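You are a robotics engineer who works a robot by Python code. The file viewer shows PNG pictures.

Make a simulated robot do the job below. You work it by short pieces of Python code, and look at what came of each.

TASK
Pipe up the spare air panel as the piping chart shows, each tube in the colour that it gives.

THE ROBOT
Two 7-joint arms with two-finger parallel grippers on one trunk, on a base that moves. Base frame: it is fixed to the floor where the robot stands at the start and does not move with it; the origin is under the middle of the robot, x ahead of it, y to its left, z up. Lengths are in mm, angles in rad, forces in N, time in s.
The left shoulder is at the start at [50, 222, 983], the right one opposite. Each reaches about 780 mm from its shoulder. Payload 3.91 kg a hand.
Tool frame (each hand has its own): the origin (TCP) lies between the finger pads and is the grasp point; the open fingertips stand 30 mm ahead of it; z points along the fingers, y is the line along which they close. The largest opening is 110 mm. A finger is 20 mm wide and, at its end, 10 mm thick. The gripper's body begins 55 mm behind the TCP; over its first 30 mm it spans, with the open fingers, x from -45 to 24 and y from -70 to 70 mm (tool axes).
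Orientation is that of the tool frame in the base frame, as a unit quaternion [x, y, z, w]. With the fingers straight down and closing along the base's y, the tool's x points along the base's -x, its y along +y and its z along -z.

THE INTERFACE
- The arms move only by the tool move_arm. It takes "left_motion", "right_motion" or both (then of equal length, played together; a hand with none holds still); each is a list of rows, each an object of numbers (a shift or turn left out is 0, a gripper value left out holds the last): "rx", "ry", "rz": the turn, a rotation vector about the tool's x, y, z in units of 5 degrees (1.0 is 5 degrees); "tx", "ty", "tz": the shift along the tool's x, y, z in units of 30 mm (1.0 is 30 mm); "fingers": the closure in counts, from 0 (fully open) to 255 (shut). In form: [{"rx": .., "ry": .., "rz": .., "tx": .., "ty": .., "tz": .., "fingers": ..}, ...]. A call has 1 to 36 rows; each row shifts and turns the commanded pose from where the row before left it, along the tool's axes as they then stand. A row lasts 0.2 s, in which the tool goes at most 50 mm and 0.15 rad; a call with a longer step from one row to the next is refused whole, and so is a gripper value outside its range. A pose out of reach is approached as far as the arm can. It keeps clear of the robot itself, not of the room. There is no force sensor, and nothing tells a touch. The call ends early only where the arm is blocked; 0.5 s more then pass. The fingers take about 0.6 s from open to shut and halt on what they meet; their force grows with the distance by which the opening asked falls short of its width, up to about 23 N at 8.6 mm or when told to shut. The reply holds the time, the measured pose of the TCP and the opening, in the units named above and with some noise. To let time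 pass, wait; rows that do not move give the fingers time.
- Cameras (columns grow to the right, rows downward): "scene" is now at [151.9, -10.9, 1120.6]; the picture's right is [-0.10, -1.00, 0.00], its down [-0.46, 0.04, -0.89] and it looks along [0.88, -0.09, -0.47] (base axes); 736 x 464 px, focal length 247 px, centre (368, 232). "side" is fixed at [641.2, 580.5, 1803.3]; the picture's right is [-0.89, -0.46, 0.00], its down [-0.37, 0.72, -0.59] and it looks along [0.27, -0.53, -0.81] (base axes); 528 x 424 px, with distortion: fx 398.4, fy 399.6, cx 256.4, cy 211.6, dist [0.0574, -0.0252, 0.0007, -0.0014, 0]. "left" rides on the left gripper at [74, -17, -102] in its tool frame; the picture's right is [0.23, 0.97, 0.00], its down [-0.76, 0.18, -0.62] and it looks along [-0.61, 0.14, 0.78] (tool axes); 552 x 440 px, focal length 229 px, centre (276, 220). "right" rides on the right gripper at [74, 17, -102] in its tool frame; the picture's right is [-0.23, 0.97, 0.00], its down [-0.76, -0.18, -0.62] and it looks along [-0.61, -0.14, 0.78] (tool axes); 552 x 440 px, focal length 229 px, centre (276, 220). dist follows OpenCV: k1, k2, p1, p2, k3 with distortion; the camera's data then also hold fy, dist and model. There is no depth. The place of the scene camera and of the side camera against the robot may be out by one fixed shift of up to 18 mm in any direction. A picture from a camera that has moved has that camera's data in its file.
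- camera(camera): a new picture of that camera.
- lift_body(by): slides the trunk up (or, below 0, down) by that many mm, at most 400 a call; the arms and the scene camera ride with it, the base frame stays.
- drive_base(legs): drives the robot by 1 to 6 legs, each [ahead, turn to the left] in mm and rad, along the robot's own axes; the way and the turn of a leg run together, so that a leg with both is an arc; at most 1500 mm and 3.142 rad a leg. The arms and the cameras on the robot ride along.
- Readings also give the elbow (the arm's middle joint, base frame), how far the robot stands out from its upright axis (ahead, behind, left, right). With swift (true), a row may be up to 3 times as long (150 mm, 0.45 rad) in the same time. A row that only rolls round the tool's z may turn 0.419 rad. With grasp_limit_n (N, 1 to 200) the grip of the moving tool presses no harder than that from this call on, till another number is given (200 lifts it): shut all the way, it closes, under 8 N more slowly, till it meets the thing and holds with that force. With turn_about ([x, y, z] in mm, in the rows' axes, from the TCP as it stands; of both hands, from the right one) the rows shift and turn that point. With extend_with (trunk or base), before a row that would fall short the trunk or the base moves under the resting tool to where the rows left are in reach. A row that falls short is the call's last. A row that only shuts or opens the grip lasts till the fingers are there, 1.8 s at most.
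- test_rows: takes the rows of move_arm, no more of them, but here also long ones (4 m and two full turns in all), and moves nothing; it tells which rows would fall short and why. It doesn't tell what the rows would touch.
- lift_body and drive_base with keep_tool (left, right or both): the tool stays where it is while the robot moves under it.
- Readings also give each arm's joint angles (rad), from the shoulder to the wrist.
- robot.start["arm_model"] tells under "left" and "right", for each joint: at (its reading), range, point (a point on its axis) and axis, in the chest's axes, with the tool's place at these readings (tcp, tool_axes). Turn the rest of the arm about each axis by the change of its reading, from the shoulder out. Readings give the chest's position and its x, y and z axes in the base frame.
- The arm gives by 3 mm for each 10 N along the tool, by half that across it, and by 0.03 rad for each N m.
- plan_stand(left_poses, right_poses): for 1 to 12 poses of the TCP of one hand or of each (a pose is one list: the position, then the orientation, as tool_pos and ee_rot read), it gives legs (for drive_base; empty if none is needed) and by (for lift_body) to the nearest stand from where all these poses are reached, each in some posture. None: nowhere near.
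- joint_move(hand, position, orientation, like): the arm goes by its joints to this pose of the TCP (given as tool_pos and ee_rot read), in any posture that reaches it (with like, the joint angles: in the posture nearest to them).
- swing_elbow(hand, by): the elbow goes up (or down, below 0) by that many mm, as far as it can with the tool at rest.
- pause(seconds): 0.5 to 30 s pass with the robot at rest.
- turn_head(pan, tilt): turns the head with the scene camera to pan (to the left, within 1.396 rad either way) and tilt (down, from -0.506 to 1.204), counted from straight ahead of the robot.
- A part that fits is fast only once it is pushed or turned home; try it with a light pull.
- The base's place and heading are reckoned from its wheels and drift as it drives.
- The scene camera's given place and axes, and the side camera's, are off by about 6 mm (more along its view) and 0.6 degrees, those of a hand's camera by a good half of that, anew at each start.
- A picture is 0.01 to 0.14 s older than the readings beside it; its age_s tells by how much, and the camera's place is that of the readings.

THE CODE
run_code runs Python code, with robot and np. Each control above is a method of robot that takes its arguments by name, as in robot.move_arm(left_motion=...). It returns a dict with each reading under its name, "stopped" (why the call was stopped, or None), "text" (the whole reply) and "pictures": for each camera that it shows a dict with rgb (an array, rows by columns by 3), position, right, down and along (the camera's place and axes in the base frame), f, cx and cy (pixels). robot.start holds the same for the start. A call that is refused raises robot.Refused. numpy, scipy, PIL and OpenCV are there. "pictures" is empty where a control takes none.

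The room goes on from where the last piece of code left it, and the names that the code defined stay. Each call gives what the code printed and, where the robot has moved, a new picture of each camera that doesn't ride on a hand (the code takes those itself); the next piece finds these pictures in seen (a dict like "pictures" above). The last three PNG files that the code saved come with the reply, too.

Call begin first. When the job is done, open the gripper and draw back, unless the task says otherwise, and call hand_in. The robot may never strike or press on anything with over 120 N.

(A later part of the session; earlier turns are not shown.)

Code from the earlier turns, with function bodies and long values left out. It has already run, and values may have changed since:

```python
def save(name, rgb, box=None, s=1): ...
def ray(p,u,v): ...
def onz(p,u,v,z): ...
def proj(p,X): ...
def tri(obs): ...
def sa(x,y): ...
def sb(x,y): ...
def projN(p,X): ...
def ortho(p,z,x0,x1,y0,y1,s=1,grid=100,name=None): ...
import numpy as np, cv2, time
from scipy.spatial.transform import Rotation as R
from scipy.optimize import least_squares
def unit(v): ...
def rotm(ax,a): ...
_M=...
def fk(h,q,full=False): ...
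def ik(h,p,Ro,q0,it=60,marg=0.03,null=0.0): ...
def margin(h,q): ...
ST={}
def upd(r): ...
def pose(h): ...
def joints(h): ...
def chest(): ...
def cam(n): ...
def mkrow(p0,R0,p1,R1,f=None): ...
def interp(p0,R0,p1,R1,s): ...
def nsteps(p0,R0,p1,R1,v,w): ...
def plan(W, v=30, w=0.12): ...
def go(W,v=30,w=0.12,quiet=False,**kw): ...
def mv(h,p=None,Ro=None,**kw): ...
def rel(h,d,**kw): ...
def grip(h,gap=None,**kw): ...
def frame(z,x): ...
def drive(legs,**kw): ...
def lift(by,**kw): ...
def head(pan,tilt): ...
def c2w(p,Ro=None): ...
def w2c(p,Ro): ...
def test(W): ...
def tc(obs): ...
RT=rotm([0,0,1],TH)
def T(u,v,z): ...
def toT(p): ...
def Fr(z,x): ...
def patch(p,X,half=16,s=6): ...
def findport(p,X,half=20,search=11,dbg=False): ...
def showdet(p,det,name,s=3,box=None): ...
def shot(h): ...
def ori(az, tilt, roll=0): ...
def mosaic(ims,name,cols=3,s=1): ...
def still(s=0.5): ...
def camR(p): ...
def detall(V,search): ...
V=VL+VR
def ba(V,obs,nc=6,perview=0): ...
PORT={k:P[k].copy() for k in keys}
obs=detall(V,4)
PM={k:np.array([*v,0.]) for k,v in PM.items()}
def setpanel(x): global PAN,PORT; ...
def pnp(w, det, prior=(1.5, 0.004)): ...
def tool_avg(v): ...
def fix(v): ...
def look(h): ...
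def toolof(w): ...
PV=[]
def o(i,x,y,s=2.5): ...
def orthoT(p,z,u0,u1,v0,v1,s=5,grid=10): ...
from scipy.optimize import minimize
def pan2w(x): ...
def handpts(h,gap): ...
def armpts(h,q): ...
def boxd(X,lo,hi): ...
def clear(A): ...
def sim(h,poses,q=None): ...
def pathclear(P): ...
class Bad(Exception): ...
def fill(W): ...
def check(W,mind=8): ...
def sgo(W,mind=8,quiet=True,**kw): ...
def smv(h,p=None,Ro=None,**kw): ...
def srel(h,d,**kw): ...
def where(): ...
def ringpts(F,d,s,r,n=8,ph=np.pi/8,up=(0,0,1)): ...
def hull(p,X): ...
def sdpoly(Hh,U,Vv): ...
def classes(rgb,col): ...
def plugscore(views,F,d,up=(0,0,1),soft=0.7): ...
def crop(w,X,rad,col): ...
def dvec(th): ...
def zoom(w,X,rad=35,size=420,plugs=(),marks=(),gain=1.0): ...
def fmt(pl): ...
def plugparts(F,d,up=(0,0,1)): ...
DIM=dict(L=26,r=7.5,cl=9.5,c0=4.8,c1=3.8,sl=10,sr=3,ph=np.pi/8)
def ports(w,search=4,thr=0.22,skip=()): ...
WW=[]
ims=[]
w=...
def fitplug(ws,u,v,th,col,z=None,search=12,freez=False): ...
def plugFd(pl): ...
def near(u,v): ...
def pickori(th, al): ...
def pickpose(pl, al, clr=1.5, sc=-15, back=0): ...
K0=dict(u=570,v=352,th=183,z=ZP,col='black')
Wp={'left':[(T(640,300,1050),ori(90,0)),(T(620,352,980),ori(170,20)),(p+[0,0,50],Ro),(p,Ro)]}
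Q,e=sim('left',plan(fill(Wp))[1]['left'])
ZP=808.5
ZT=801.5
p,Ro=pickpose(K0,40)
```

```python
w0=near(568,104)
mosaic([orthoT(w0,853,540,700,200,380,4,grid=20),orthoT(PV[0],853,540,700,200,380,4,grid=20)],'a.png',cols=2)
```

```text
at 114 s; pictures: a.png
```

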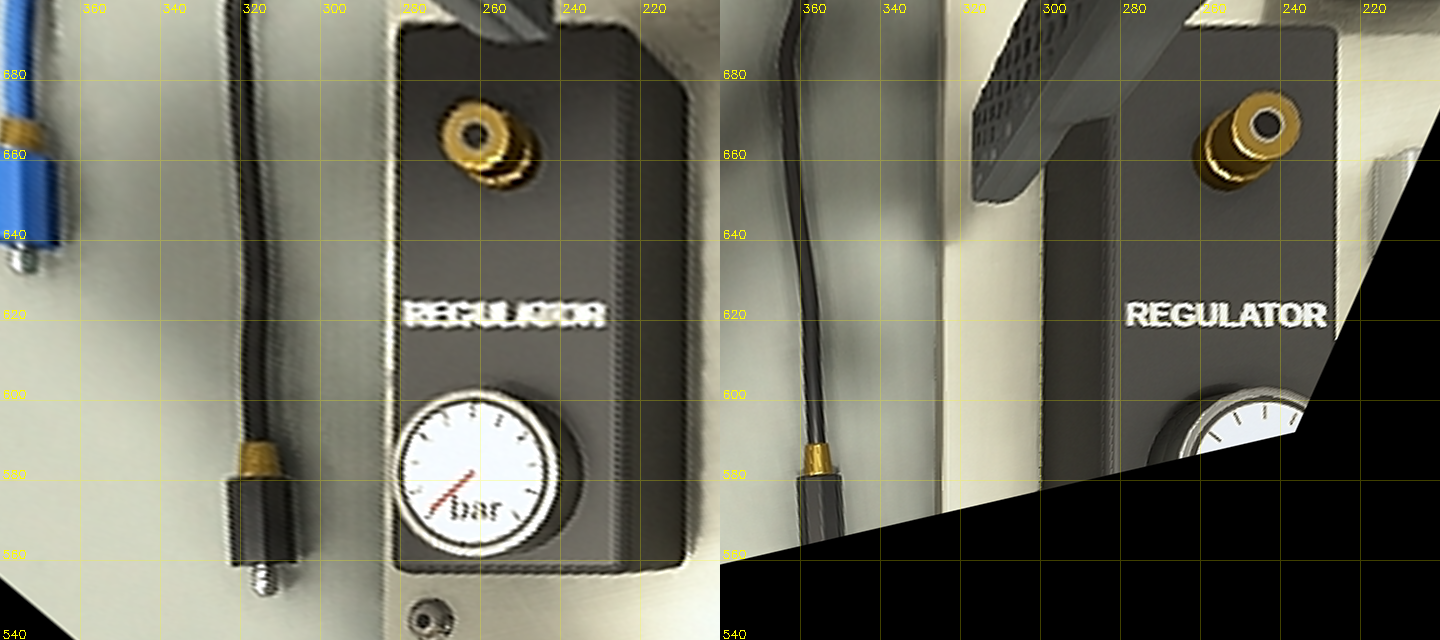

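```python
def clear(A):
    X=A[:,:3]@RT; r=A[:,3]; out={}; X=X-np.array([*(toT(PAN[:3])[:2]-[610.4,26.1]),0])
    out['table']=(boxd(X,(495,-850,740),(1250,550,ZT))-r).min()
    out['table2']=(boxd(X,(495,690,740),(1250,2000,860))-r).min()
    out['panel']=min((boxd(X,lo,hi)-r).min() for lo,hi in [((555,-235,800),(695,283,866)),((695,-150,800),(940,195,866)),((530,-250,800),(970,310,815))])
    n=unit([-267,0,149]); dpl=(X-np.array([601,0,805]))@n
    out['chart']=(np.maximum(boxd(X,(595,-785,800),(795,-340,1078)),dpl)-r).min()
    out['box']=(boxd(X,(1060,-660,800),(1200,-480,880))-r).min()
    out['wall']=(1270-X[:,0]-r).min()
    return out
print(toT(PAN[:3]))
B1=dict(u=665.5,v=423,th=181.5,z=ZP,col='blue')
p,Ro=pickpose(B1,40)
sgo({'left':[(T(680,400,1000),ori(0,-25)),(p+[0,0,40],Ro)]},quiet=False); still()
w=look('left')
B1=fitplug([w],665,423,181,'blue',search=4); print(fmt(B1))
mosaic([zoom(w,T(665,423,ZP),plugs=[plugFd(B1)],size=440,gain=1.2),w['rgb'][:,56:496]],'a.png',cols=2)
where()
```

```text
[610.4  26.1 865.3]
Traceback (most recent call last):
  File "code27", line 15, in <module>
    sgo({'left':[(T(680,400,1000),ori(0,-25)),(p+[0,0,40],Ro)]},quiet=False); still()
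    ~~~^^^^^^^^^^^^^^^^^^^^^^^^^^^^^^^^^^^^^^^^^^^^^^^^^^^^^^^^^^^^^^^^^^^^^
Bad: left hand would fall short: row 2 (row 2: joint 6, 7 at its end (1 is at the shoulder); short by 31.0 mm and 0.105 rad; another posture of the arm reaches the last pose; with extend_with the robot looks for a place from which the rows are in reach)
at 114 s; pictures: scene, side
```

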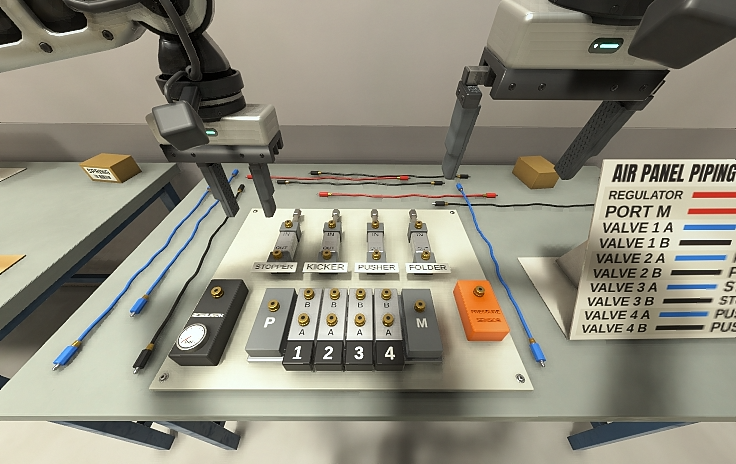

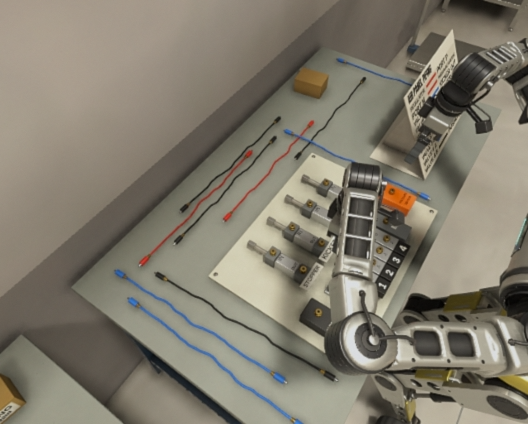

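```python
lib4=r'''
def rotv(ax,a):
    K=np.array([[0,-ax[2],ax[1]],[ax[2],0,-ax[0]],[-ax[1],ax[0],0]]); a=np.asarray(a)[...,None,None]
    return np.eye(3)+np.sin(a)*K+(1-np.cos(a))*(K@K)
def sp1(w,p,q):
    p=p-(p@w)[...,None]*w; q=q-(q@w)[...,None]*w
    return np.arctan2(np.cross(p,q)@w,(p*q).sum(-1))
def dec3(w1,w2,w3,Rm,sg):
    q=Rm@w3; c=w1@w2; a=(c*(w2@w3)-q@w1)/(c*c-1); b=(c*(q@w1)-w2@w3)/(c*c-1); n=np.cross(w1,w2)
    g=np.sqrt(np.clip((1-a*a-b*b-2*a*b*c)/(n@n),0,None))
    z=a[:,None]*w1+b[:,None]*w2+sg*g[:,None]*n
    t2=sp1(w2,np.broadcast_to(w3,z.shape),z); t1=sp1(w1,z,q)
    Rr=np.swapaxes(rotv(w1,t1)@rotv(w2,t2),1,2)@Rm; e=unit(np.cross(w3,w2))
    return np.stack([t1,t2,sp1(w3,np.broadcast_to(e,z.shape),Rr@e)],1)
_E={}
for _h,_m in _M.items():
    _q=np.linspace(0.3,2.513,300); _W=(rotv(_m['ax'][3],_q-_m['at'][3])@(_m['pt'][5]-_m['pt'][3]))+_m['pt'][3]-_m['pt'][1]
    _E[_h]=(_q,np.linalg.norm(_W,axis=1))
def allik(h,p,Ro,n=72):
    # chest frame; returns joint vectors, their margins, and elbow points
    m=_M[h]; Rrel=Ro@m['Rt'].T; Wr=p+Rrel@(m['pt'][5]-m['tcp']); S=m['pt'][1]; D=np.linalg.norm(Wr-S)
    qs,ds=_E[h]
    if not ds[-1]<D<ds[0]: return np.zeros((0,7)),np.zeros(0),np.zeros((0,3))
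    q4=np.interp(D,ds[::-1],qs[::-1]); R4=rotm(m['ax'][3],q4-m['at'][3]); W0=unit(R4@(m['pt'][5]-m['pt'][3])+m['pt'][3]-S); nn=unit(Wr-S)
    ax=np.cross(W0,nn); R0=rotm(unit(ax),np.arctan2(np.linalg.norm(ax),W0@nn)) if np.linalg.norm(ax)>1e-8 else np.eye(3)
    Rs=rotv(nn,np.arange(n)*2*np.pi/n)@R0; Rw=np.swapaxes(Rs@R4,1,2)@Rrel; El=Rs@(m['pt'][3]-S)+S
    Q=[]
    for s1 in(1,-1):
        A=dec3(*m['ax'][:3],Rs,s1)
        for s2 in(1,-1):
            Q.append(np.c_[A,np.full(n,q4-m['at'][3]),dec3(*m['ax'][4:],Rw,s2)]+m['at'])
    Q=np.concatenate(Q); El=np.tile(El,(4,1)); mid=m['rng'].mean(1); Q=(Q-mid+np.pi)%(2*np.pi)-np.pi+mid
    mg=np.minimum(Q-m['rng'][:,0],m['rng'][:,1]-Q).min(1); ok=mg>0
    return Q[ok],mg[ok],El[ok]
def reach(h,p,Ro,stand=None,elz=930,fam=True):
    # stand=(u,v,z of chest, heading in table frame); best margin in the usual posture family
    if stand is None: c,Rc=chest()
    else: c=T(*stand[:3]); Rc=RT@rotm([0,0,1],stand[3] if len(stand)>3 else 0)
    Q,mg,El=allik(h,Rc.T@(p-c),Rc.T@Ro); ok=(El[:,2]+c[2]>elz)
    if fam: ok&=(Q[:,5]>0)
    if not ok.any(): return 0,None
    i=np.argmax(np.where(ok,mg,-1)); return mg[i],Q[i]
'''
exec(lib4)
p,Ro=pose('left'); Q,mg,El=allik('left',*w2c(p,Ro)); print(len(Q),max(np.linalg.norm(fk('left',q)[0]-w2c(p,Ro)[0]) for q in Q), np.abs(Q-joints('left')).max(1).min(), _E['left'][1][[0,-1]])
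# pick reach maps for the left hand, chest at origin
def pmap(h,th,al,cz,fam=True):
    print(h,'th',th,'al',al,'chest z',cz,' rows: ahead; cols: v 600..-400')
    for u in range(800,50,-100):
        print('%4d '%u+' '.join(('%2d'%(10*m) if m>0 else ' .') for m in [reach(h,*pickpose(dict(u=u,v=v,th=th,z=ZP),al),stand=(0,0,cz),fam=fam)[0] for v in range(600,-401,-100)]))
for th in (180,90,0,-90):
    pmap('left',th,35,1200)
pmap('left',180,35,1240); pmap('left',90,35,1080); pmap('left',0,35,1080)
```

```text
42 0.23896873836593702 0.005562098468729237 [585.  219.3]
left th 180 al 35 chest z 1200  rows: ahead; cols: v 600..-400
 800  .  .  .  .  .  .  .  .  .  .  .
 700  .  .  .  .  .  .  .  .  .  .  .
 600  .  .  .  .  .  .  .  .  .  .  .
 500  .  .  .  .  .  .  .  .  .  .  .
 400  .  .  .  .  .  .  .  .  .  .  .
 300  .  3  3  2  3  4  3  .  .  .  .
 200  4  4  2  4  5  5  5  2  .  .  .
 100  6  4  3  4  4  5  6  3  .  .  .
left th 90 al 35 chest z 1200  rows: ahead; cols: v 600..-400
 800  .  .  .  .  .  .  .  .  .  .  .
 700  .  .  .  .  .  .  .  .  .  .  .
 600  .  .  .  .  .  .  .  .  .  .  .
 500  6  5  4  3  2  .  .  .  .  .  .
 400  4  4  2  1  0  0  .  .  .  .  .
 300  2  2  0  0  0  0  .  .  .  .  .
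 200  2  3  3  2  1  1  .  .  .  .  .
 100  1  2  1  2  1  0  .  .  .  .  .
left th 0 al 35 chest z 1200  rows: ahead; cols: v 600..-400
 800  .  .  .  .  .  .  .  .  .  .  .
 700  .  .  5  1  .  1  .  .  .  .  .
 600  .  9  3  .  .  0  2  1  .  .  .
 500  9  8  3  0  .  0  1  2  .  .  .
 400  9  8  4  2  1  2  1  2  .  .  .
 300  8  6  4  2  2  3  3  1  0  .  .
 200  6  4  3  2  1  2  4  3  0  .  .
 100  5  3  3  3  2  3  5  3  0  .  .
left th -90 al 35 chest z 1200  rows: ahead; cols: v 600..-400
 800  .  .  .  .  .  .  .  .  .  .  .
 700  .  .  .  .  .  .  .  .  .  .  .
 600  .  .  .  .  .  .  .  .  .  .  .
 500  .  .  .  4  8 10  8  5  2  .  .
 400  .  .  5  8 10  9  9  7  4  1  .
 300  .  2  6  9  7  5  5  6  5  2  .
 200  .  4  4  4  4  3  3  4  2  2  .
 100  .  2  2  2  2  1  1  2  0  .  .
left th 180 al 35 chest z 1240  rows: ahead; cols: v 600..-400
 800  .  .  .  .  .  .  .  .  .  .  .
 700  .  .  .  .  .  .  .  .  .  .  .
 600  .  .  .  .  .  .  .  .  .  .  .
 500  .  .  .  .  .  .  .  .  .  .  .
 400  .  .  .  .  .  .  .  .  .  .  .
 300  .  .  3  2  3  4  2  .  .  .  .
 200  3  4  2  4  5  5  5  1  .  .  .
 100  6  4  2  5  6  6  6  3  .  .  .
left th 90 al 35 chest z 1080  rows: ahead; cols: v 600..-400
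 800  .  .  .  .  .  .  .  .  .  .  .
 700  .  .  .  .  .  .  .  .  .  .  .
 600  .  4  4  3  .  .  .  .  .  .  .
 500  5  3  2  2  2  1  .  .  .  .  .
 400  4  2  1  0  0  0  .  .  .  .  .
 300  4  2  0  0  0  0  .  .  .  .  .
 200  2  0  .  0  2  1  .  .  .  .  .
 100  .  .  .  .  1  0  .  .  .  .  .
left th 0 al 35 chest z 1080  rows: ahead; cols: v 600..-400
 800  .  .  .  .  .  .  .  .  .  .  .
 700  .  5  7  3  2  3  3  .  .  .  .
 600  8 10  4  1  0  1  3  2  .  .  .
 500 10  8  3  0  .  1  2  2  .  .  .
 400  7  5  2  0  .  0  3  2  .  .  .
 300  5  3  0  .  .  .  1  0  .  .  .
 200  4  1  0  .  .  .  0  0  .  .  .
 100  3  1  1  .  .  0  0  0  .  .  .
at 114 s; pictures: none, as the robot has not moved
```

```python
def register(ws,search=8):
    # refit the panel pose (odometry drift) from hand pictures
    global PAN
    for it in range(2):
        D=[(w,ports(w,search=search if it==0 else 3)) for w in ws]
        x0=PAN.copy()
        def res(x):
            Rp=rotm([0,0,1],x[3]); out=[]
            for w,det in D:
                if det:
                    u,v=projN(w,np.array([x[:3]+Rp@PM[k] for k in det])); out.append((np.c_[u,v]-np.array(list(det.values()))).ravel())
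            return np.concatenate(out+[[(x[2]-865.3)*10,(x[3]-x0[3])*30]])
        s=least_squares(res,x0,loss='soft_l1',f_scale=0.5,x_scale=[1,1,1,.005]); setpanel(s.x)
    print('panel',toT(PAN[:3]),'ang %.4f'%PAN[3],'n',[len(d) for _,d in D],'res %.2f'%np.median(np.abs(s.fun)))
where(); print({h:{k:round(v) for k,v in clear(armpts(h,joints(h))).items()} for h in('left','right')})
smv('left',T(620,120,1030),ori(0,0))
smv('right',T(600,-130,1130),ori(0,0))
lift(60)
drive([[95,0]]); still()
register([look('left'),look('right')]); where()
head(0.15,0.85)
```

```text
left [ 679.   149.5 1048.3] z [-0.0, 0.01, -1.0] x [-1.0, -0.0, 0.0] gap 40.0 q [1.82, 0.73, -1.51, 1.88, -1.32, 1.73, -1.96] elbow [ 556.6  402.7 1188.3]
right [ 639.7 -152.3 1128.7] z [0.18, 0.0, -0.98] x [-0.98, -0.01, -0.18] gap 109.9 q [1.96, 0.76, -1.34, 2.02, -1.26, 1.83, -1.83] elbow [ 536.2 -413.6 1220.4]
{'left': {'table': 303, 'table2': 382, 'panel': 238, 'chart': 419, 'box': 688, 'wall': 539}, 'right': {'table': 322, 'table2': 833, 'panel': 287, 'chart': 164, 'box': 559, 'wall': 595}}
chest [273.7, -36.0, 1190.0] None
base [364.0, -51.1, -0.137] None stands [390.0, 293.0, 464.0, 459.0]
panel [610.2  24.4 865.3] ang -0.1306 n [11, 7] res 0.28
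left [ 715.3  120.4 1089.4] z [0.0, -0.0, -1.0] x [-1.0, -0.0, -0.0] gap 40.0 q [1.8, 0.72, -1.51, 2.11, -1.31, 1.66, -1.73] elbow [ 651.3  402.9 1245.4]
right [ 695.2 -130.3 1189.8] z [0.0, 0.0, -1.0] x [-1.0, 0.0, 0.0] gap 109.9 q [2.03, 0.69, -1.4, 2.0, -1.04, 1.82, -1.73] elbow [ 630.8 -404.3 1301.6]
at 120 s; pictures: scene, side
```

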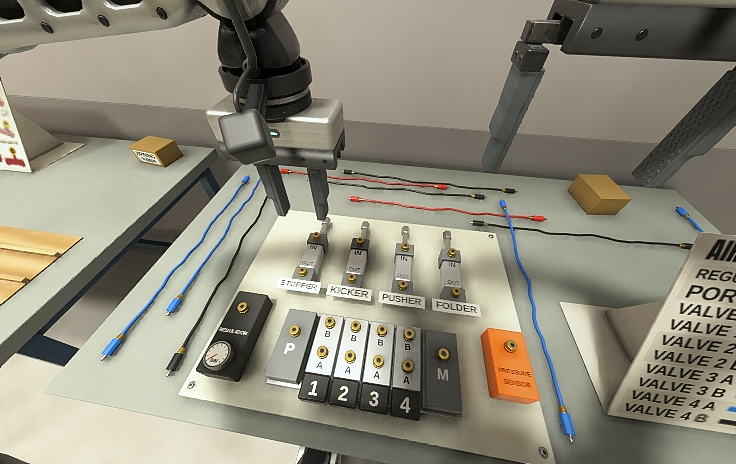

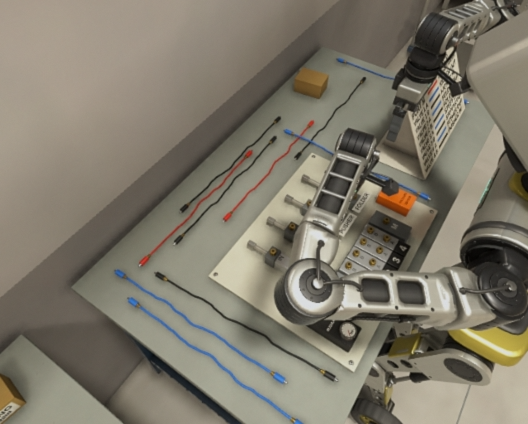

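```python
B1=dict(u=665.3,v=421.3,th=181.5,z=ZP,col='blue')
AL=38
p,Ro=pickpose(B1,AL)
Wp={'left':[(T(680,400,1000),ori(0,-25)),(p+[0,0,40],Ro)]}
print(check({'left':Wp['left']+[(p,Ro)]}))
sgo(Wp,quiet=False); still()
w=look('left')
B1=fitplug([w],665,422,181,'blue',search=4); print(fmt(B1))
mosaic([zoom(w,T(665,423,ZP),plugs=[plugFd(B1)],size=440,gain=1.2),w['rgb'][:,56:496]],'a.png',cols=2)
where()
```

```text
None
left at [731.6 330.3 870.3] err [ 0.3 -1.5  1. ] ang 0.3 gap 40.0 q [1.25, 1.01, -1.82, 1.21, -1.34, 1.92, -2.92]
{'u': 665.9, 'v': 421.8, 'th': 181.6, 'z': 808.5, 'score': 450.9, 'col': 'blue'}
left [684.2 420.2 870.7] z [-0.79, -0.02, -0.62] x [-0.62, -0.02, 0.79] gap 40.0 q [1.25, 1.01, -1.82, 1.22, -1.34, 1.92, -2.91] elbow [ 587.1  461.5 1136.9]
right [ 695.3 -130.4 1189.9] z [0.0, 0.0, -1.0] x [-1.0, 0.0, 0.0] gap 109.9 q [2.02, 0.69, -1.41, 2.01, -1.05, 1.81, -1.73] elbow [ 634.8 -400.1 1301.6]
at 124 s; pictures: scene, side, a.png
```

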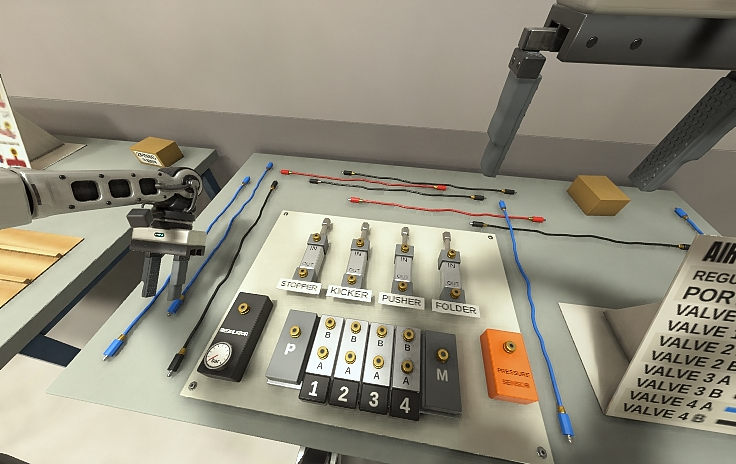

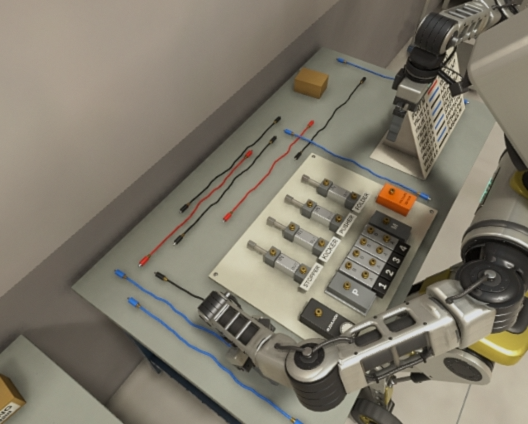

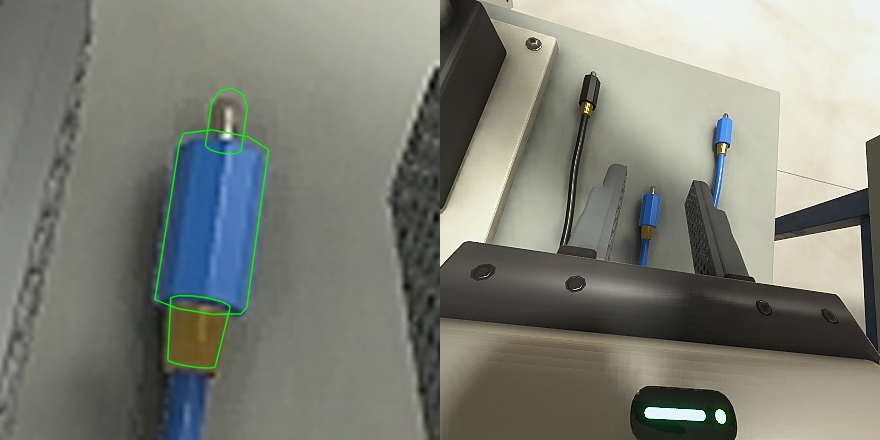

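```python
p,Ro=pickpose(B1,AL)
smv('left',p,Ro,v=12,quiet=False); still()
w1=look('left')
print(grip('left')); still()
w2=look('left'); tp,tR=toolof(w2)
F,d=plugFd(B1); Fh=tR.T@(F-tp); dh=tR.T@d; print('in hand',Fh,dh.round(3).tolist(),toT(tp))
srel('left',[0,0,60],v=15); still()
w3=look('left'); print(ST['left_finger_gap'])
def inw(w,Fh,dh):
    tp,tR=toolof(w); return tp+tR@Fh,tR@dh
mosaic([zoom(w,inw(w,Fh,dh)[0],size=450,rad=30,gain=1.3,plugs=[inw(w,Fh,dh)] if i==2 else []) for i,w in enumerate((w1,w2,w3))],'a.png')
```

```text
left at [731.2 333.3 827.9] err [-0.7  1.  -1.4] ang 0.3 gap 40.0 q [1.16, 0.93, -1.82, 1.07, -1.35, 1.84, -2.98]
[13.2]
in hand [ 2.7 -1.5 36.4] [0.615, 0.004, 0.788] [683.1 423.9 828.7]
13.4
at 129 s; pictures: scene, side, a.png
```

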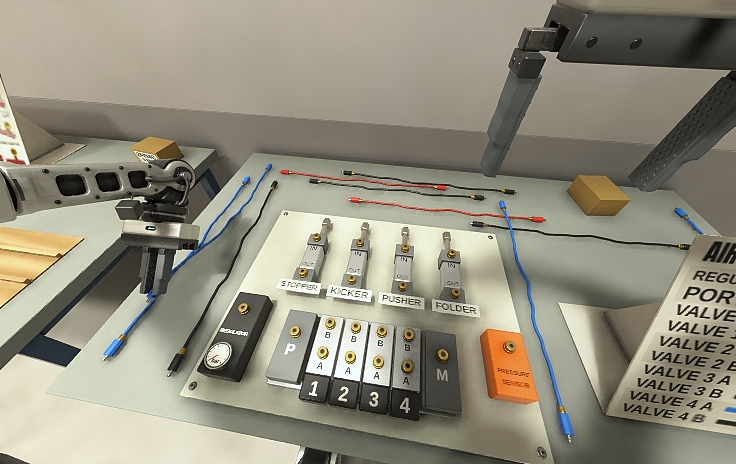

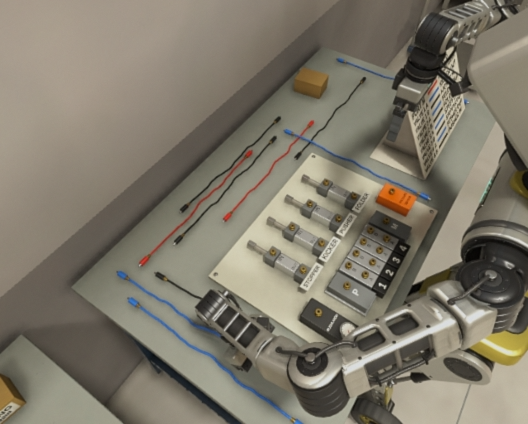

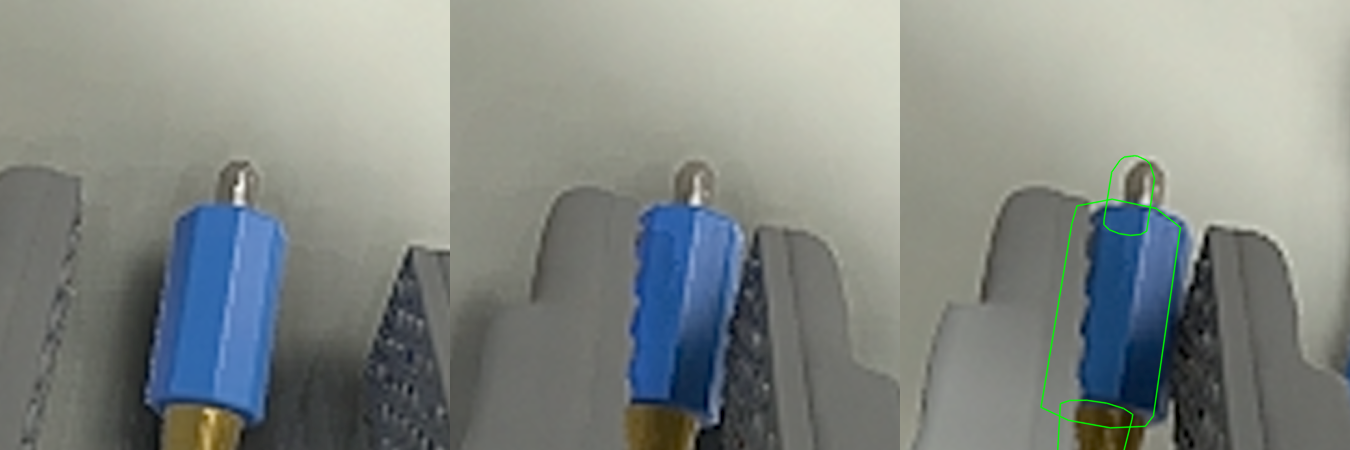

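```python
sgo({'left':[(T(690,400,960),ori(0,-30)),(T(760,350,960),ori(0,AL))]},quiet=False,v=20); still(1)
head(0.5,0.7)
w=look('left')
wr=look('right')
save('a.png',w['rgb'],(0,0,552,300),2)
```

```text
left at [797.5 248.8 960.9] err [-0.7 -2.1  0.9] ang 0.2 gap 13.4 q [1.31, 1.64, -1.65, 2.33, -2.36, 0.87, -2.14]
at 134 s; pictures: scene, side, a.png
```

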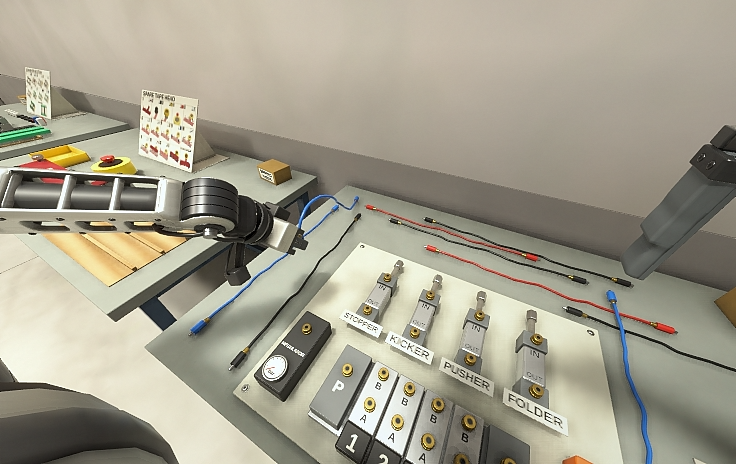

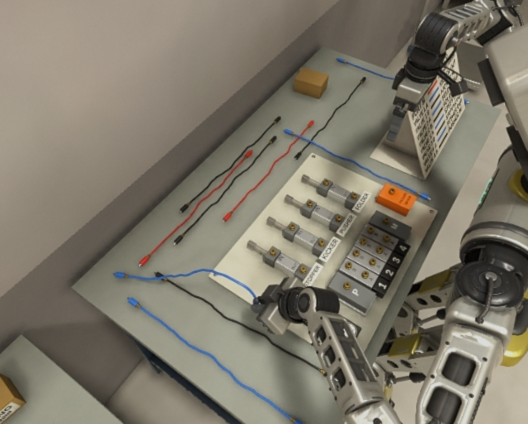

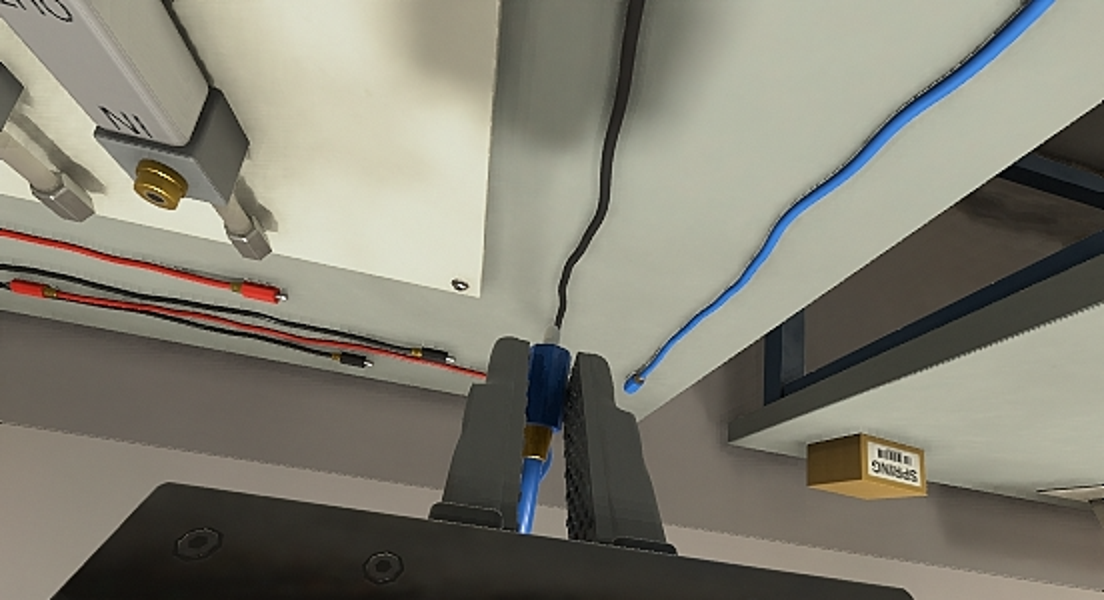

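```python
Sx,Dx=seen['scene'],seen['side']
a_=cv2.resize(Sx['rgb'][170:290,260:380],None,fx=6,fy=6,interpolation=cv2.INTER_CUBIC)
b_=cv2.resize(Dx['rgb'][200:380,100:280],None,fx=4,fy=4,interpolation=cv2.INTER_CUBIC)
mosaic([a_,b_],'a.png',cols=2)
def blue(p,box):
    S,_=classes(p['rgb'],'blue'); ys,xs=np.nonzero(S>0.5); m=(xs>box[0])&(xs<box[2])&(ys>box[1])&(ys<box[3]); return xs[m],ys[m]
xs,ys=blue(Sx,(290,185,365,255)); Ssc=cv2.GaussianBlur(classes(Sx['rgb'],'blue')[0],(0,0),0.8)
Sd=classes(Dx['rgb'],'blue')[0]
for x in range(120,262,10):
    col=Sd[262:(292 if x<200 else 305),x]; y=262+(col*np.arange(len(col))).sum()/max(col.sum(),1e-6)
    o_,d_=ray(Dx,x,y); zs=np.arange(800,1100,2.); X=o_+d_*((zs-o_[2])/d_[2])[:,None]; u,v=projN(Sx,X)
    sc=cv2.remap(Ssc,u.astype(np.float32)[None],v.astype(np.float32)[None],cv2.INTER_LINEAR)[0]
    pk=[i for i in range(1,len(sc)-1) if sc[i]>0.2 and sc[i]>=sc[i-1] and sc[i]>sc[i+1]]
    print(x,round(y),[toT(X[i]).round().tolist() for i in pk])
```

```text
120 275 [[1159.0, 448.0, 818.0]]
130 276 [[1132.0, 436.0, 820.0]]
140 277 [[1102.0, 426.0, 828.0]]
150 279 [[1072.0, 416.0, 840.0]]
160 277 [[1043.0, 403.0, 858.0]]
170 275 [[1015.0, 391.0, 880.0]]
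180 275 [[977.0, 387.0, 918.0]]
190 273 [[950.0, 377.0, 940.0], [940.0, 384.0, 962.0]]
200 270 [[929.0, 362.0, 956.0], [919.0, 370.0, 978.0]]
210 270 [[906.0, 351.0, 962.0], [892.0, 364.0, 998.0]]
220 274 [[862.0, 364.0, 1012.0]]
230 278 [[852.0, 344.0, 970.0], [836.0, 361.0, 1016.0]]
240 283 [[825.0, 342.0, 970.0], [812.0, 358.0, 1012.0]]
250 291 [[796.0, 343.0, 970.0], [788.0, 355.0, 1000.0]]
260 262 [[802.0, 295.0, 1024.0], [791.0, 312.0, 1060.0]]
at 134 s; pictures: a.png
```

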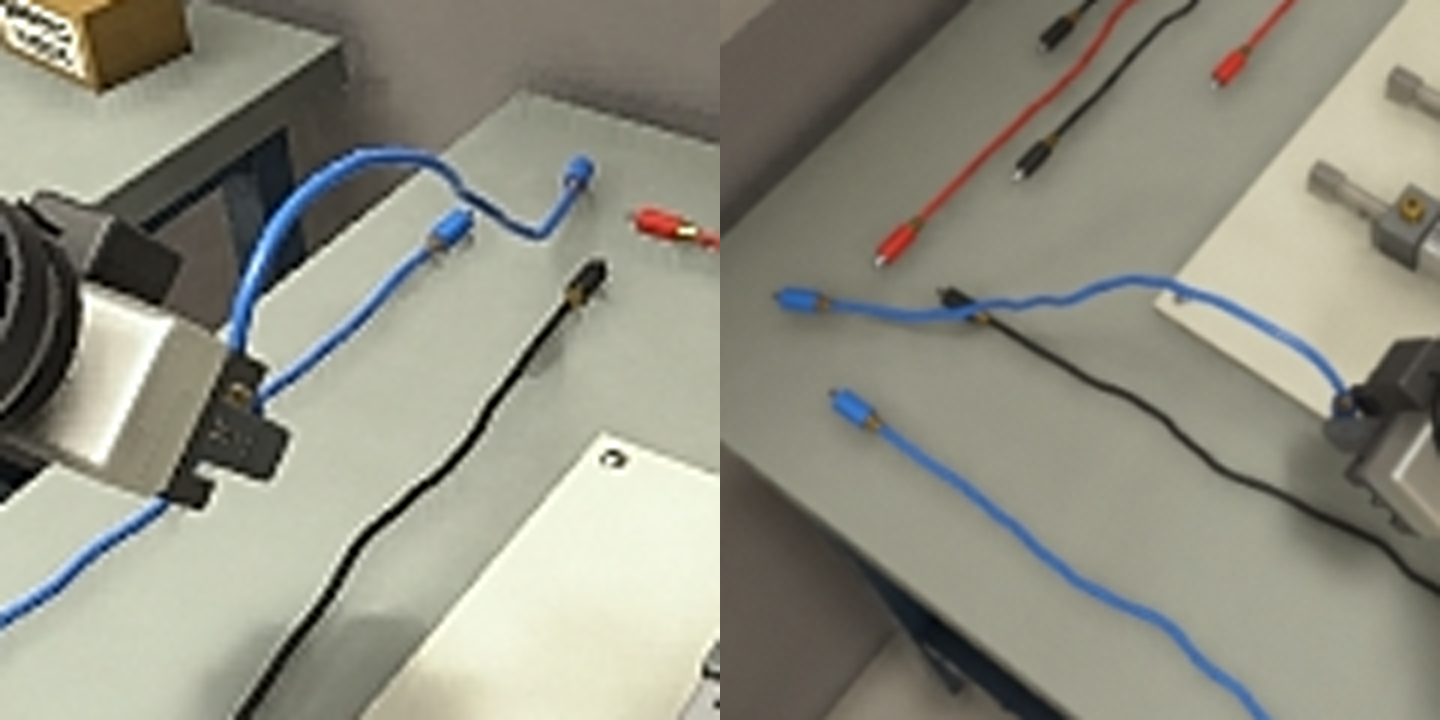

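```python
lib5=r'''
def gradimg(w):
    f=cv2.GaussianBlur(w['rgb'].astype(np.float32),(0,0),0.6); f=np.sqrt(f+8)*16
    return cv2.Sobel(f,cv2.CV_32F,1,0,ksize=1)/2,cv2.Sobel(f,cv2.CV_32F,0,1,ksize=1)/2
def samp(im,P):
    from scipy.ndimage import map_coordinates as mc
    return np.stack([mc(im[...,c],[P[:,1],P[:,0]],order=1,mode='nearest') for c in range(3)],1)
def outline(w,F,d,up,smin=-3):
    sl,co,st=plugparts(F,d,up); Hs=hull(w,sl); Ht=hull(w,st); out=[]
    a=proj(w,F+d*smin); n=unit(proj(w,F+d*10)-a)
    for Hh,Ho,wt in((Ht,Hs,1.5),(Hs,Ht,1.0)):
        e=np.roll(Hh,-1,0)-Hh
        for p,dv in zip(Hh,e):
            L=np.hypot(*dv)
            if L<1e-3: continue
            m=max(1,int(L/0.7)); t=(np.arange(m)+0.5)/m; P=p+t[:,None]*dv
            ok=(sdpoly(Ho,P[:,0],P[:,1])>0.5)&((P-a)@n>0)
            out+=[(*q,dv[1]/L,-dv[0]/L,wt*L/m) for q in P[ok]]
    return np.array(out)
def edgeshift(w,F,d,up,rng=4,smin=-3):
    O=outline(w,F,d,up,smin); gx,gy=gradimg(w)
    def sc(s):
        P=O[:,:2]+s; g=samp(gx,P)*O[:,2:3]+samp(gy,P)*O[:,3:4]; return (np.sqrt(np.linalg.norm(g,axis=1))*O[:,4]).sum()
    g=np.arange(-rng,rng+.01,0.5); s0=max(((a,b) for a in g for b in g),key=lambda s:sc(np.array(s)))
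    s=minimize(lambda s:-sc(s),np.array(s0,float),method='Nelder-Mead',options=dict(initial_simplex=np.array(s0)+np.array([[0,0],[.3,0],[0,.3]]),xatol=.02,fatol=.01))
    return s.x,-s.fun/O[:,4].sum()
HELD={}
def heldw(w,h=None,tool=None):
    h=h or w['h']; tp,tR=tool if tool is not None else toolof(w); H=HELD[h]; return tp+tR@H['F'],tR@H['d'],tR[:,1]
def refit_held(w,rng=4,keep=True):
    h=w['h']; H=HELD[h]; F,d,up=heldw(w); sh,q=edgeshift(w,F,d,up,rng); tp,tR=toolof(w); X=F+4*d
    J=np.c_[proj(w,X+d)-proj(w,X),proj(w,X+tR[:,1])-proj(w,X)]; ds=np.linalg.solve(J,sh)
    if keep: H['F']=H['F']+ds[0]*H['d']+np.array([0,ds[1],0])
    return ds,q
'''
exec(lib5)
HELD['left']=dict(F=np.array([Fh[0],0,Fh[2]]),d=unit([dh[0],0,dh[2]]),col='blue')
print(refit_held(w3),HELD['left'])
print(refit_held(w,keep=False))
ims=[zoom(x,heldw(x)[0],size=400,rad=20,gain=1.3,plugs=[heldw(x)]) for x in (w3,w)]
sgo({'left':[(T(640,400,950),ori(-10,25)),(T(600,330,950),ori(-20,AL)),(T(640,220,960),ori(-30,AL))]},quiet=False,v=20); still(1)
head(0.3,0.8)
mosaic(ims,'a.png',cols=2)
```

```text
(array([-0.4,  0.3]), np.float64(6.050118721131328)) {'F': array([ 2.5,  0.3, 36. ]), 'd': array([0.6, 0. , 0.8]), 'col': 'blue'}
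(array([0.1, 0. ]), np.float64(5.26232824660407))
Traceback (most recent call last):
  File "code34", line 42, in <module>
    sgo({'left':[(T(640,400,950),ori(-10,25)),(T(600,330,950),ori(-20,AL)),(T(640,220,960),ori(-30,AL))]},quiet=False,v=20); still(1)
    ~~~^^^^^^^^^^^^^^^^^^^^^^^^^^^^^^^^^^^^^^^^^^^^^^^^^^^^^^^^^^^^^^^^^^^^^^^^^^^^^^^^^^^^^^^^^^^^^^^^^^^^^^^^^^^^^^^^^^^^
Bad: left hand would fall short: row 2, 3 (row 2: joint 4 at its end (1 is at the shoulder); short by 44.0 mm and 0.14 rad; the last pose is in reach with the trunk moved by -300.0 mm; with extend_with the robot looks for a place from which the rows are in reach)
at 134 s; pictures: scene, side
```

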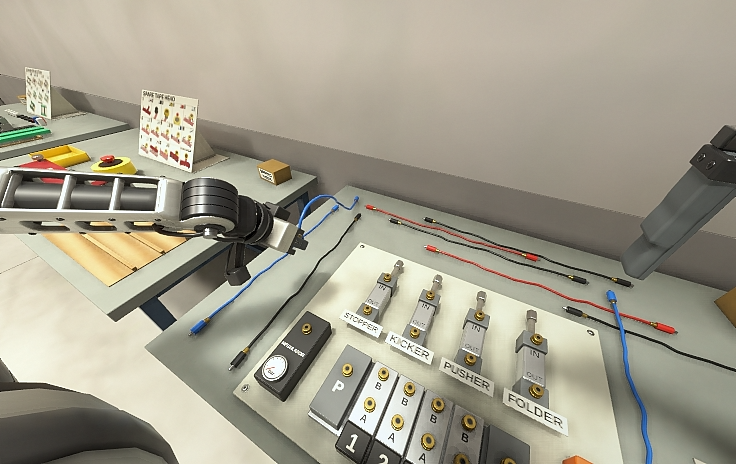

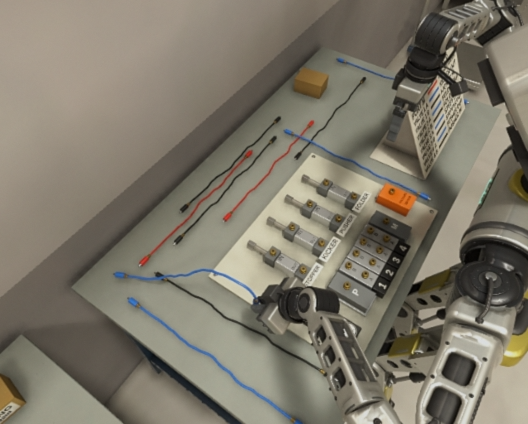

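```python
def inspose(H,tip,az):
    # tool pose with the held plug pointing straight down and its tip at 'tip'
    al=np.degrees(np.arctan2(H['d'][0],H['d'][2])); Ro=ori(az,al)
    Ro=R.align_vectors([[0,0,-1]],[Ro@H['d']])[0].as_matrix()@Ro
    return np.array(tip)-Ro@(H['F']+DIM['sl']*H['d']),Ro
def imap(h,stand,names,H):
    azs=range(-180,180,22)
    azs=[-180,-150,-120,-90,-75,-60,-45,-30,0,30,45,60,75,90,120,150]
    print(h,stand); print(' '*9+' '.join('%4d'%a for a in azs))
    for k in names:
        out=[]
        for a in azs:
            m,q=reach(h,*inspose(H,PORT[k],a),stand=stand); out.append('   .' if m<=0 else '%3d'%(10*m)+('+' if q[6]>0 else '-'))
        print('%-9s'%k+' '.join(out))
H=HELD['left']
for st in [(368,0,1190),(290,0,1190)]:
    imap('left',st,['REG','P','1A','1B','4A','M','SENS','STOP_OUT','STOP_IN','KICK_OUT','KICK_IN','FOLD_OUT','FOLD_IN'],H)
mosaic(ims,'a.png',cols=2)
```

```text
left (368, 0, 1190)
         -180 -150 -120  -90  -75  -60  -45  -30    0   30   45   60   75   90  120  150
REG        4+   5+   6+   4+   2+   1-   0-    .    .    .    .   0-   1+   2+   3+   3+
P          5+   5+   3+   1+   0+    .    .    .    .   0-   1+   2+   3+   3+   4+   4+
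1A         6+   4+   2+   0+    .    .    .    .    .   1+   2+   2+   2+   3+   4+   4+
1B         5+   6+   4+   2+   0-    .    .    .    .   1-   3-   3+   3+   3+   4+   4+
4A         5+   6+   4+   1-   0-   0-   0-   1-   1-   0-    .    .    .   0+   1+   2+
M          3+   5+   6+   3-   2-   1-   2-   2-   1-    .    .    .    .    .    .   0+
SENS        .   1+   3+   3-   4-   3-   2-   1-    .    .    .    .    .    .    .    .
STOP_OUT   4+   5+   7+   5+   4+   3+   2-   1-   0-   2-   3-   3-   3-   3-   3+   3+
STOP_IN    1+   3+   6+   9+   7+   5+   2-   4-   2-   4-   4-   4-   3-   3-   2-   1-
KICK_OUT   4+   6+   8+   5+   4+   2-   2-   1-   2-   3-   3-   3-   3-   3-   3+   3+
KICK_IN     .   4+   7+   8+   5+   3+   5-   3-   4-   4-   4-   3-   3-   2-   1-    .
FOLD_OUT    .   2+   5+   4+   4-   4-   3-   3-   2-   0-    .    .    .    .    .    .
FOLD_IN     .    .   3+   5+   3+   5-   5-   4-   2-    .    .    .    .    .    .    .
left (290, 0, 1190)
         -180 -150 -120  -90  -75  -60  -45  -30    0   30   45   60   75   90  120  150
REG        4+   5+   7+   6+   5+   3+   2+   1-   0-   1-   1-   3-   3-   3-   3+   3+
P          4+   6+   6+   4+   3+   1+   0-   0-   0-   1-   2-   3-   3-   3+   3+   3+
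1A         5+   7+   5+   3+   1+   0-   0-    .   0-   2-   3-   3-   3+   3+   3+   4+
1B         4+   6+   7+   4+   3+   2-   1-   1-   1-   3-   3-   3-   3-   3-   3+   3+
4A         4+   6+   6+   3+   3-   2-   1-   2-   2-   1-   0-   0-   0-   0+   0+   2+
M          1+   4+   7+   3+   5-   3-   2-   3-   2-   0-    .    .    .    .    .    .
SENS        .    .   3+   2+   3-   3-   2-   1-    .    .    .    .    .    .    .    .
STOP_OUT   2+   4+   7+   9+   7+   4+   3-   3-   2-   4-   4-   4-   3-   3-   2-   2+
STOP_IN     .    .    .   8+   9+   5+   4+   5-   4-   5-   5-   5-   4-   3-    .    .
KICK_OUT   1+   4+   7+   7+   5+   2+   4-   3-   3-   4-   4-   3-   3-   2-   1-    .
KICK_IN     .    .    .   9+   7+   4+   3-   5-   4-   5-   4-   3-   2-    .    .    .
FOLD_OUT    .    .   3+   5+   3+   5-   5-   4-   2-    .    .    .    .    .    .    .
FOLD_IN     .    .    .   3+   4+   2+   4-   4-   1-    .    .    .    .    .    .    .
at 134 s; pictures: a.png
```

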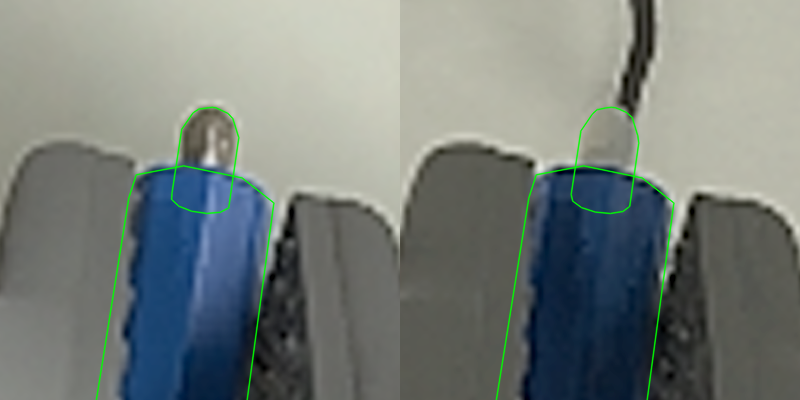

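```python
H=HELD['left']
ph,Rh=inspose(H,PORT['KICK_OUT']+[0,0,40],10)
Wp={'left':[(T(660,440,900),ori(0,-15)),(T(540,440,880),ori(0,-25)),(T(600,380,930),ori(0,-10)),(T(690,200,950),ori(10,20)),(ph,Rh)]}
print(check(Wp))
sgo(Wp,quiet=False,v=22); still(1)
head(0.3,0.8)
w=look('left'); save('a.png',w['rgb'],(0,0,552,300),2); print(refit_held(w,keep=False))
```

```text
left hand would fall short: row 4, 5 (row 4: joint 4 at its end (1 is at the shoulder); short by 71.0 mm and 0.192 rad; another posture of the arm reaches the last pose; with extend_with the robot looks for a place from which the rows are in reach)
Traceback (most recent call last):
  File "code36", line 6, in <module>
    sgo(Wp,quiet=False,v=22); still(1)
    ~~~^^^^^^^^^^^^^^^^^^^^^
Bad: left hand would fall short: row 4, 5 (row 4: joint 4 at its end (1 is at the shoulder); short by 71.0 mm and 0.192 rad; another posture of the arm reaches the last pose; with extend_with the robot looks for a place from which the rows are in reach)
at 134 s; pictures: scene, side
```

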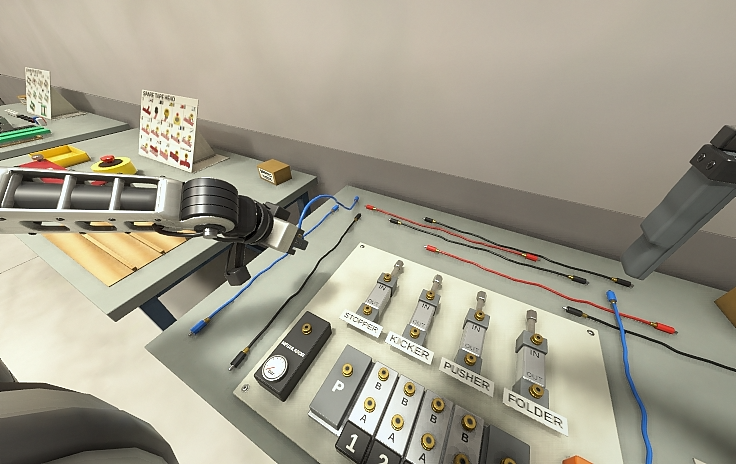

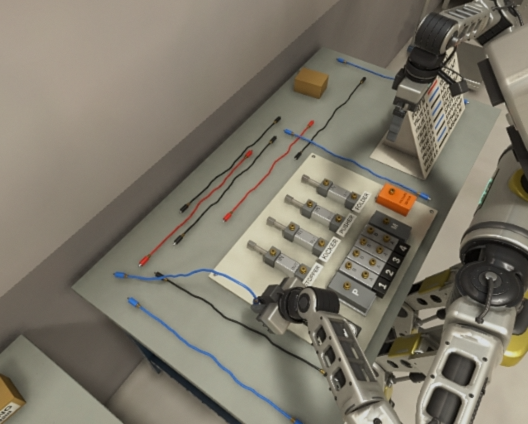

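```python
rng=np.random.default_rng(1)
def quick(W,mind=8):
    # own model first (cheap), then the robot's test
    W=fill(W); P=plan(W,40,0.2)[1]
    for h in P:
        for p,Ro in P[h]:
            c,Rc=chest(); pw,Rw=w2c(p,Ro); D=np.linalg.norm(pw-190*Rw[:,2]-_M[h]['pt'][1])
            if not 226<D<583: return 'wrist distance %d'%D
    return check(W,mind)
def route(h,way,tries=40,jit=(50,50,30),rj=25,mind=8):
    # way: list of (p,R,free); free waypoints may be shifted and turned
    last=None
    for k in range(tries):
        s=0 if k==0 else min(1,0.4+k/15)
        W={h:[((p+RT@(s*rng.uniform(-1,1,3)*jit+[0,0,s*jit[2]*0.7]),R.from_rotvec(np.radians(rj)*s*rng.uniform(-1,1,3)).as_matrix()@Ro) if fr else (p,Ro)) for p,Ro,fr in way]}
        t=quick(W,mind)
        if t is None: return W
        if k==0 or 'wrist' in last: last=t
    raise Bad('no route: '+last)
def rgo(h,way,v=25,w=0.12,quiet=True,**kw):
    W=route(h,way,**kw)
    if not go(W,v=v,w=w,quiet=quiet): raise Bad('move did not arrive')
rgo('left',[(T(660,440,900),ori(0,-15),0),(T(540,440,880),ori(0,-25),0),(T(600,380,930),ori(0,-20),1),(T(700,200,950),ori(0,-10),1),(ph,Rh,0)],quiet=False); still(1)
head(0.3,0.8)
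w=look('left'); save('a.png',w['rgb'],(0,0,552,300),2); print(refit_held(w,keep=False))
```

```text
left at [733.8 -24.2 944.9] err [ 0.6  1.3 -0.3] ang 0.6 gap 13.6 q [1.37, 0.43, -1.8, 2.3, -2.5, 1.79, -1.08]
(array([0.6, 0.7]), np.float64(7.4239058633226875))
at 144 s; pictures: scene, side, a.png
```

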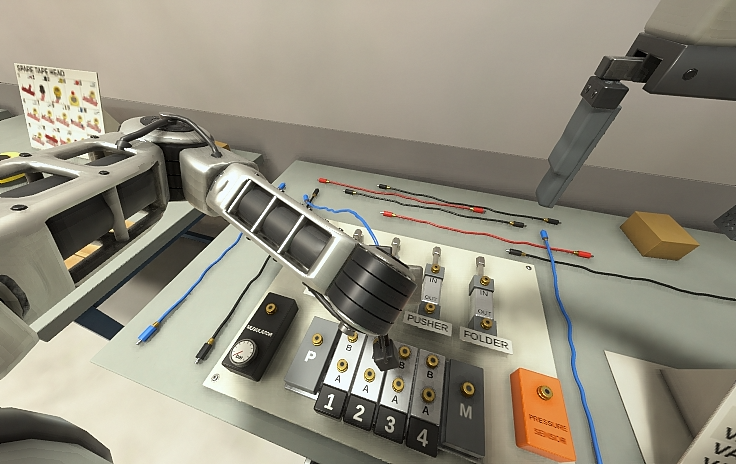

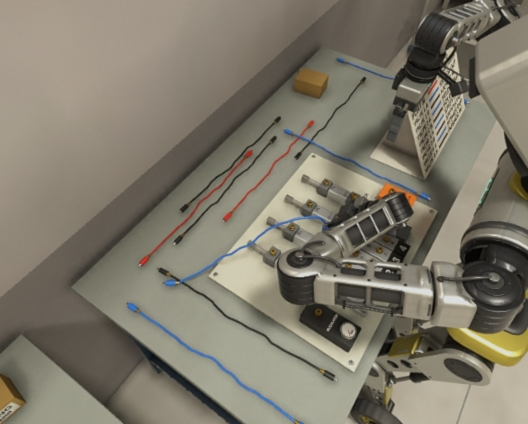

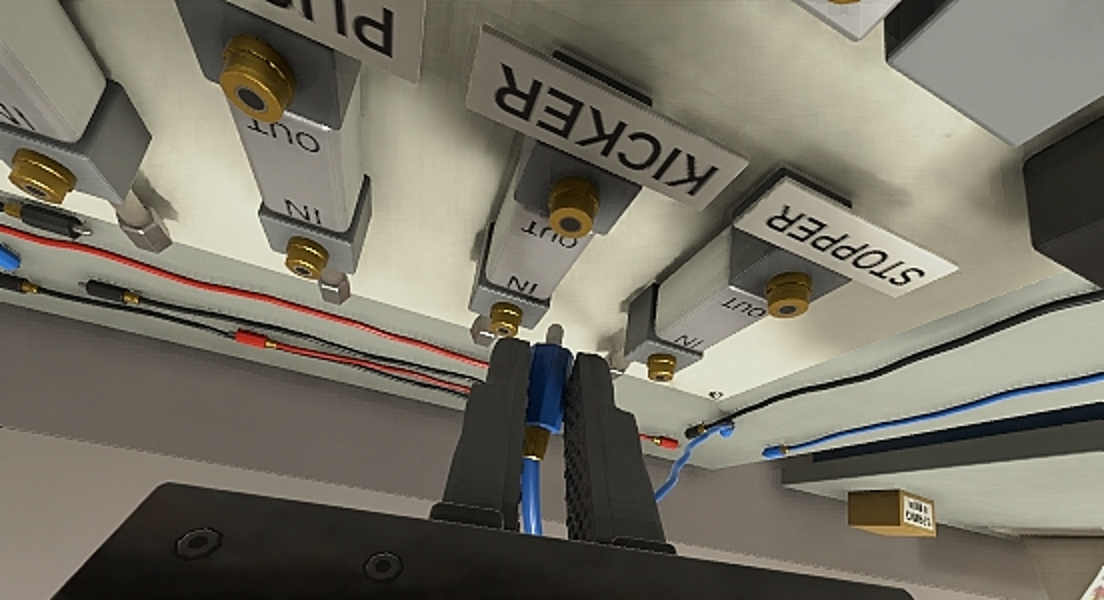

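```python
grip('right',110)
rgo('right',[(T(700,-130,1120),ori(-90,0),1),(T(720,-130,1100),ori(-180,10),1),(T(770,-90,1050),ori(-255,40),1),(T(780,-70,950),ori(-258,50),0)],quiet=False); still()
wr=look('right'); wl=look('left')
def refine(w,search=4,prior=(1.0,0.002),skip=()):
    det=ports(w,search=search,skip=skip)
    if not det: q=dict(w); q['pnp']=np.zeros(6); q['pres']=[]; q['det']={}; return q
    q=pnp(w,det,prior); q['det']=det; return q
wr2=refine(wr); wl2=refine(wl)
for q in (wr2,wl2): print(list(q['det']),q['pnp'][:3],np.degrees(q['pnp'][3:]).round(2).tolist(),np.round(q['pres'],2).tolist())
pl=heldw(wl2)
mosaic([zoom(wr2,pl[0],size=500,rad=50,gain=1.3,plugs=[pl],marks=[PORT['KICK_OUT']]),zoom(wl2,pl[0]+15*pl[1],size=500,rad=45,gain=1.3,plugs=[pl],marks=[PORT['KICK_OUT']])],'a.png',cols=2)
save('b.png',wr['rgb'],(0,0,552,300),2)
```

```text
right at [ 763.3 -169.3  950.7] err [-1.6 -1.1  0.7] ang 0.4 gap 109.9 q [1.68, 0.74, -2.12, 1.74, -0.52, 0.7, 1.64]
['4B', 'PUSH_OUT'] [-0.4  1.   0.2] [0.03, -0.08, 0.04] [0.03, 0.04]
['STOP_OUT', 'KICK_OUT', 'PUSH_OUT', 'PUSH_IN'] [ 0.5 -1.4  0.3] [-0.01, 0.09, 0.09] [0.08, 0.09, 0.13, 0.2]
at 155 s; pictures: scene, side, a.png, b.png
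```

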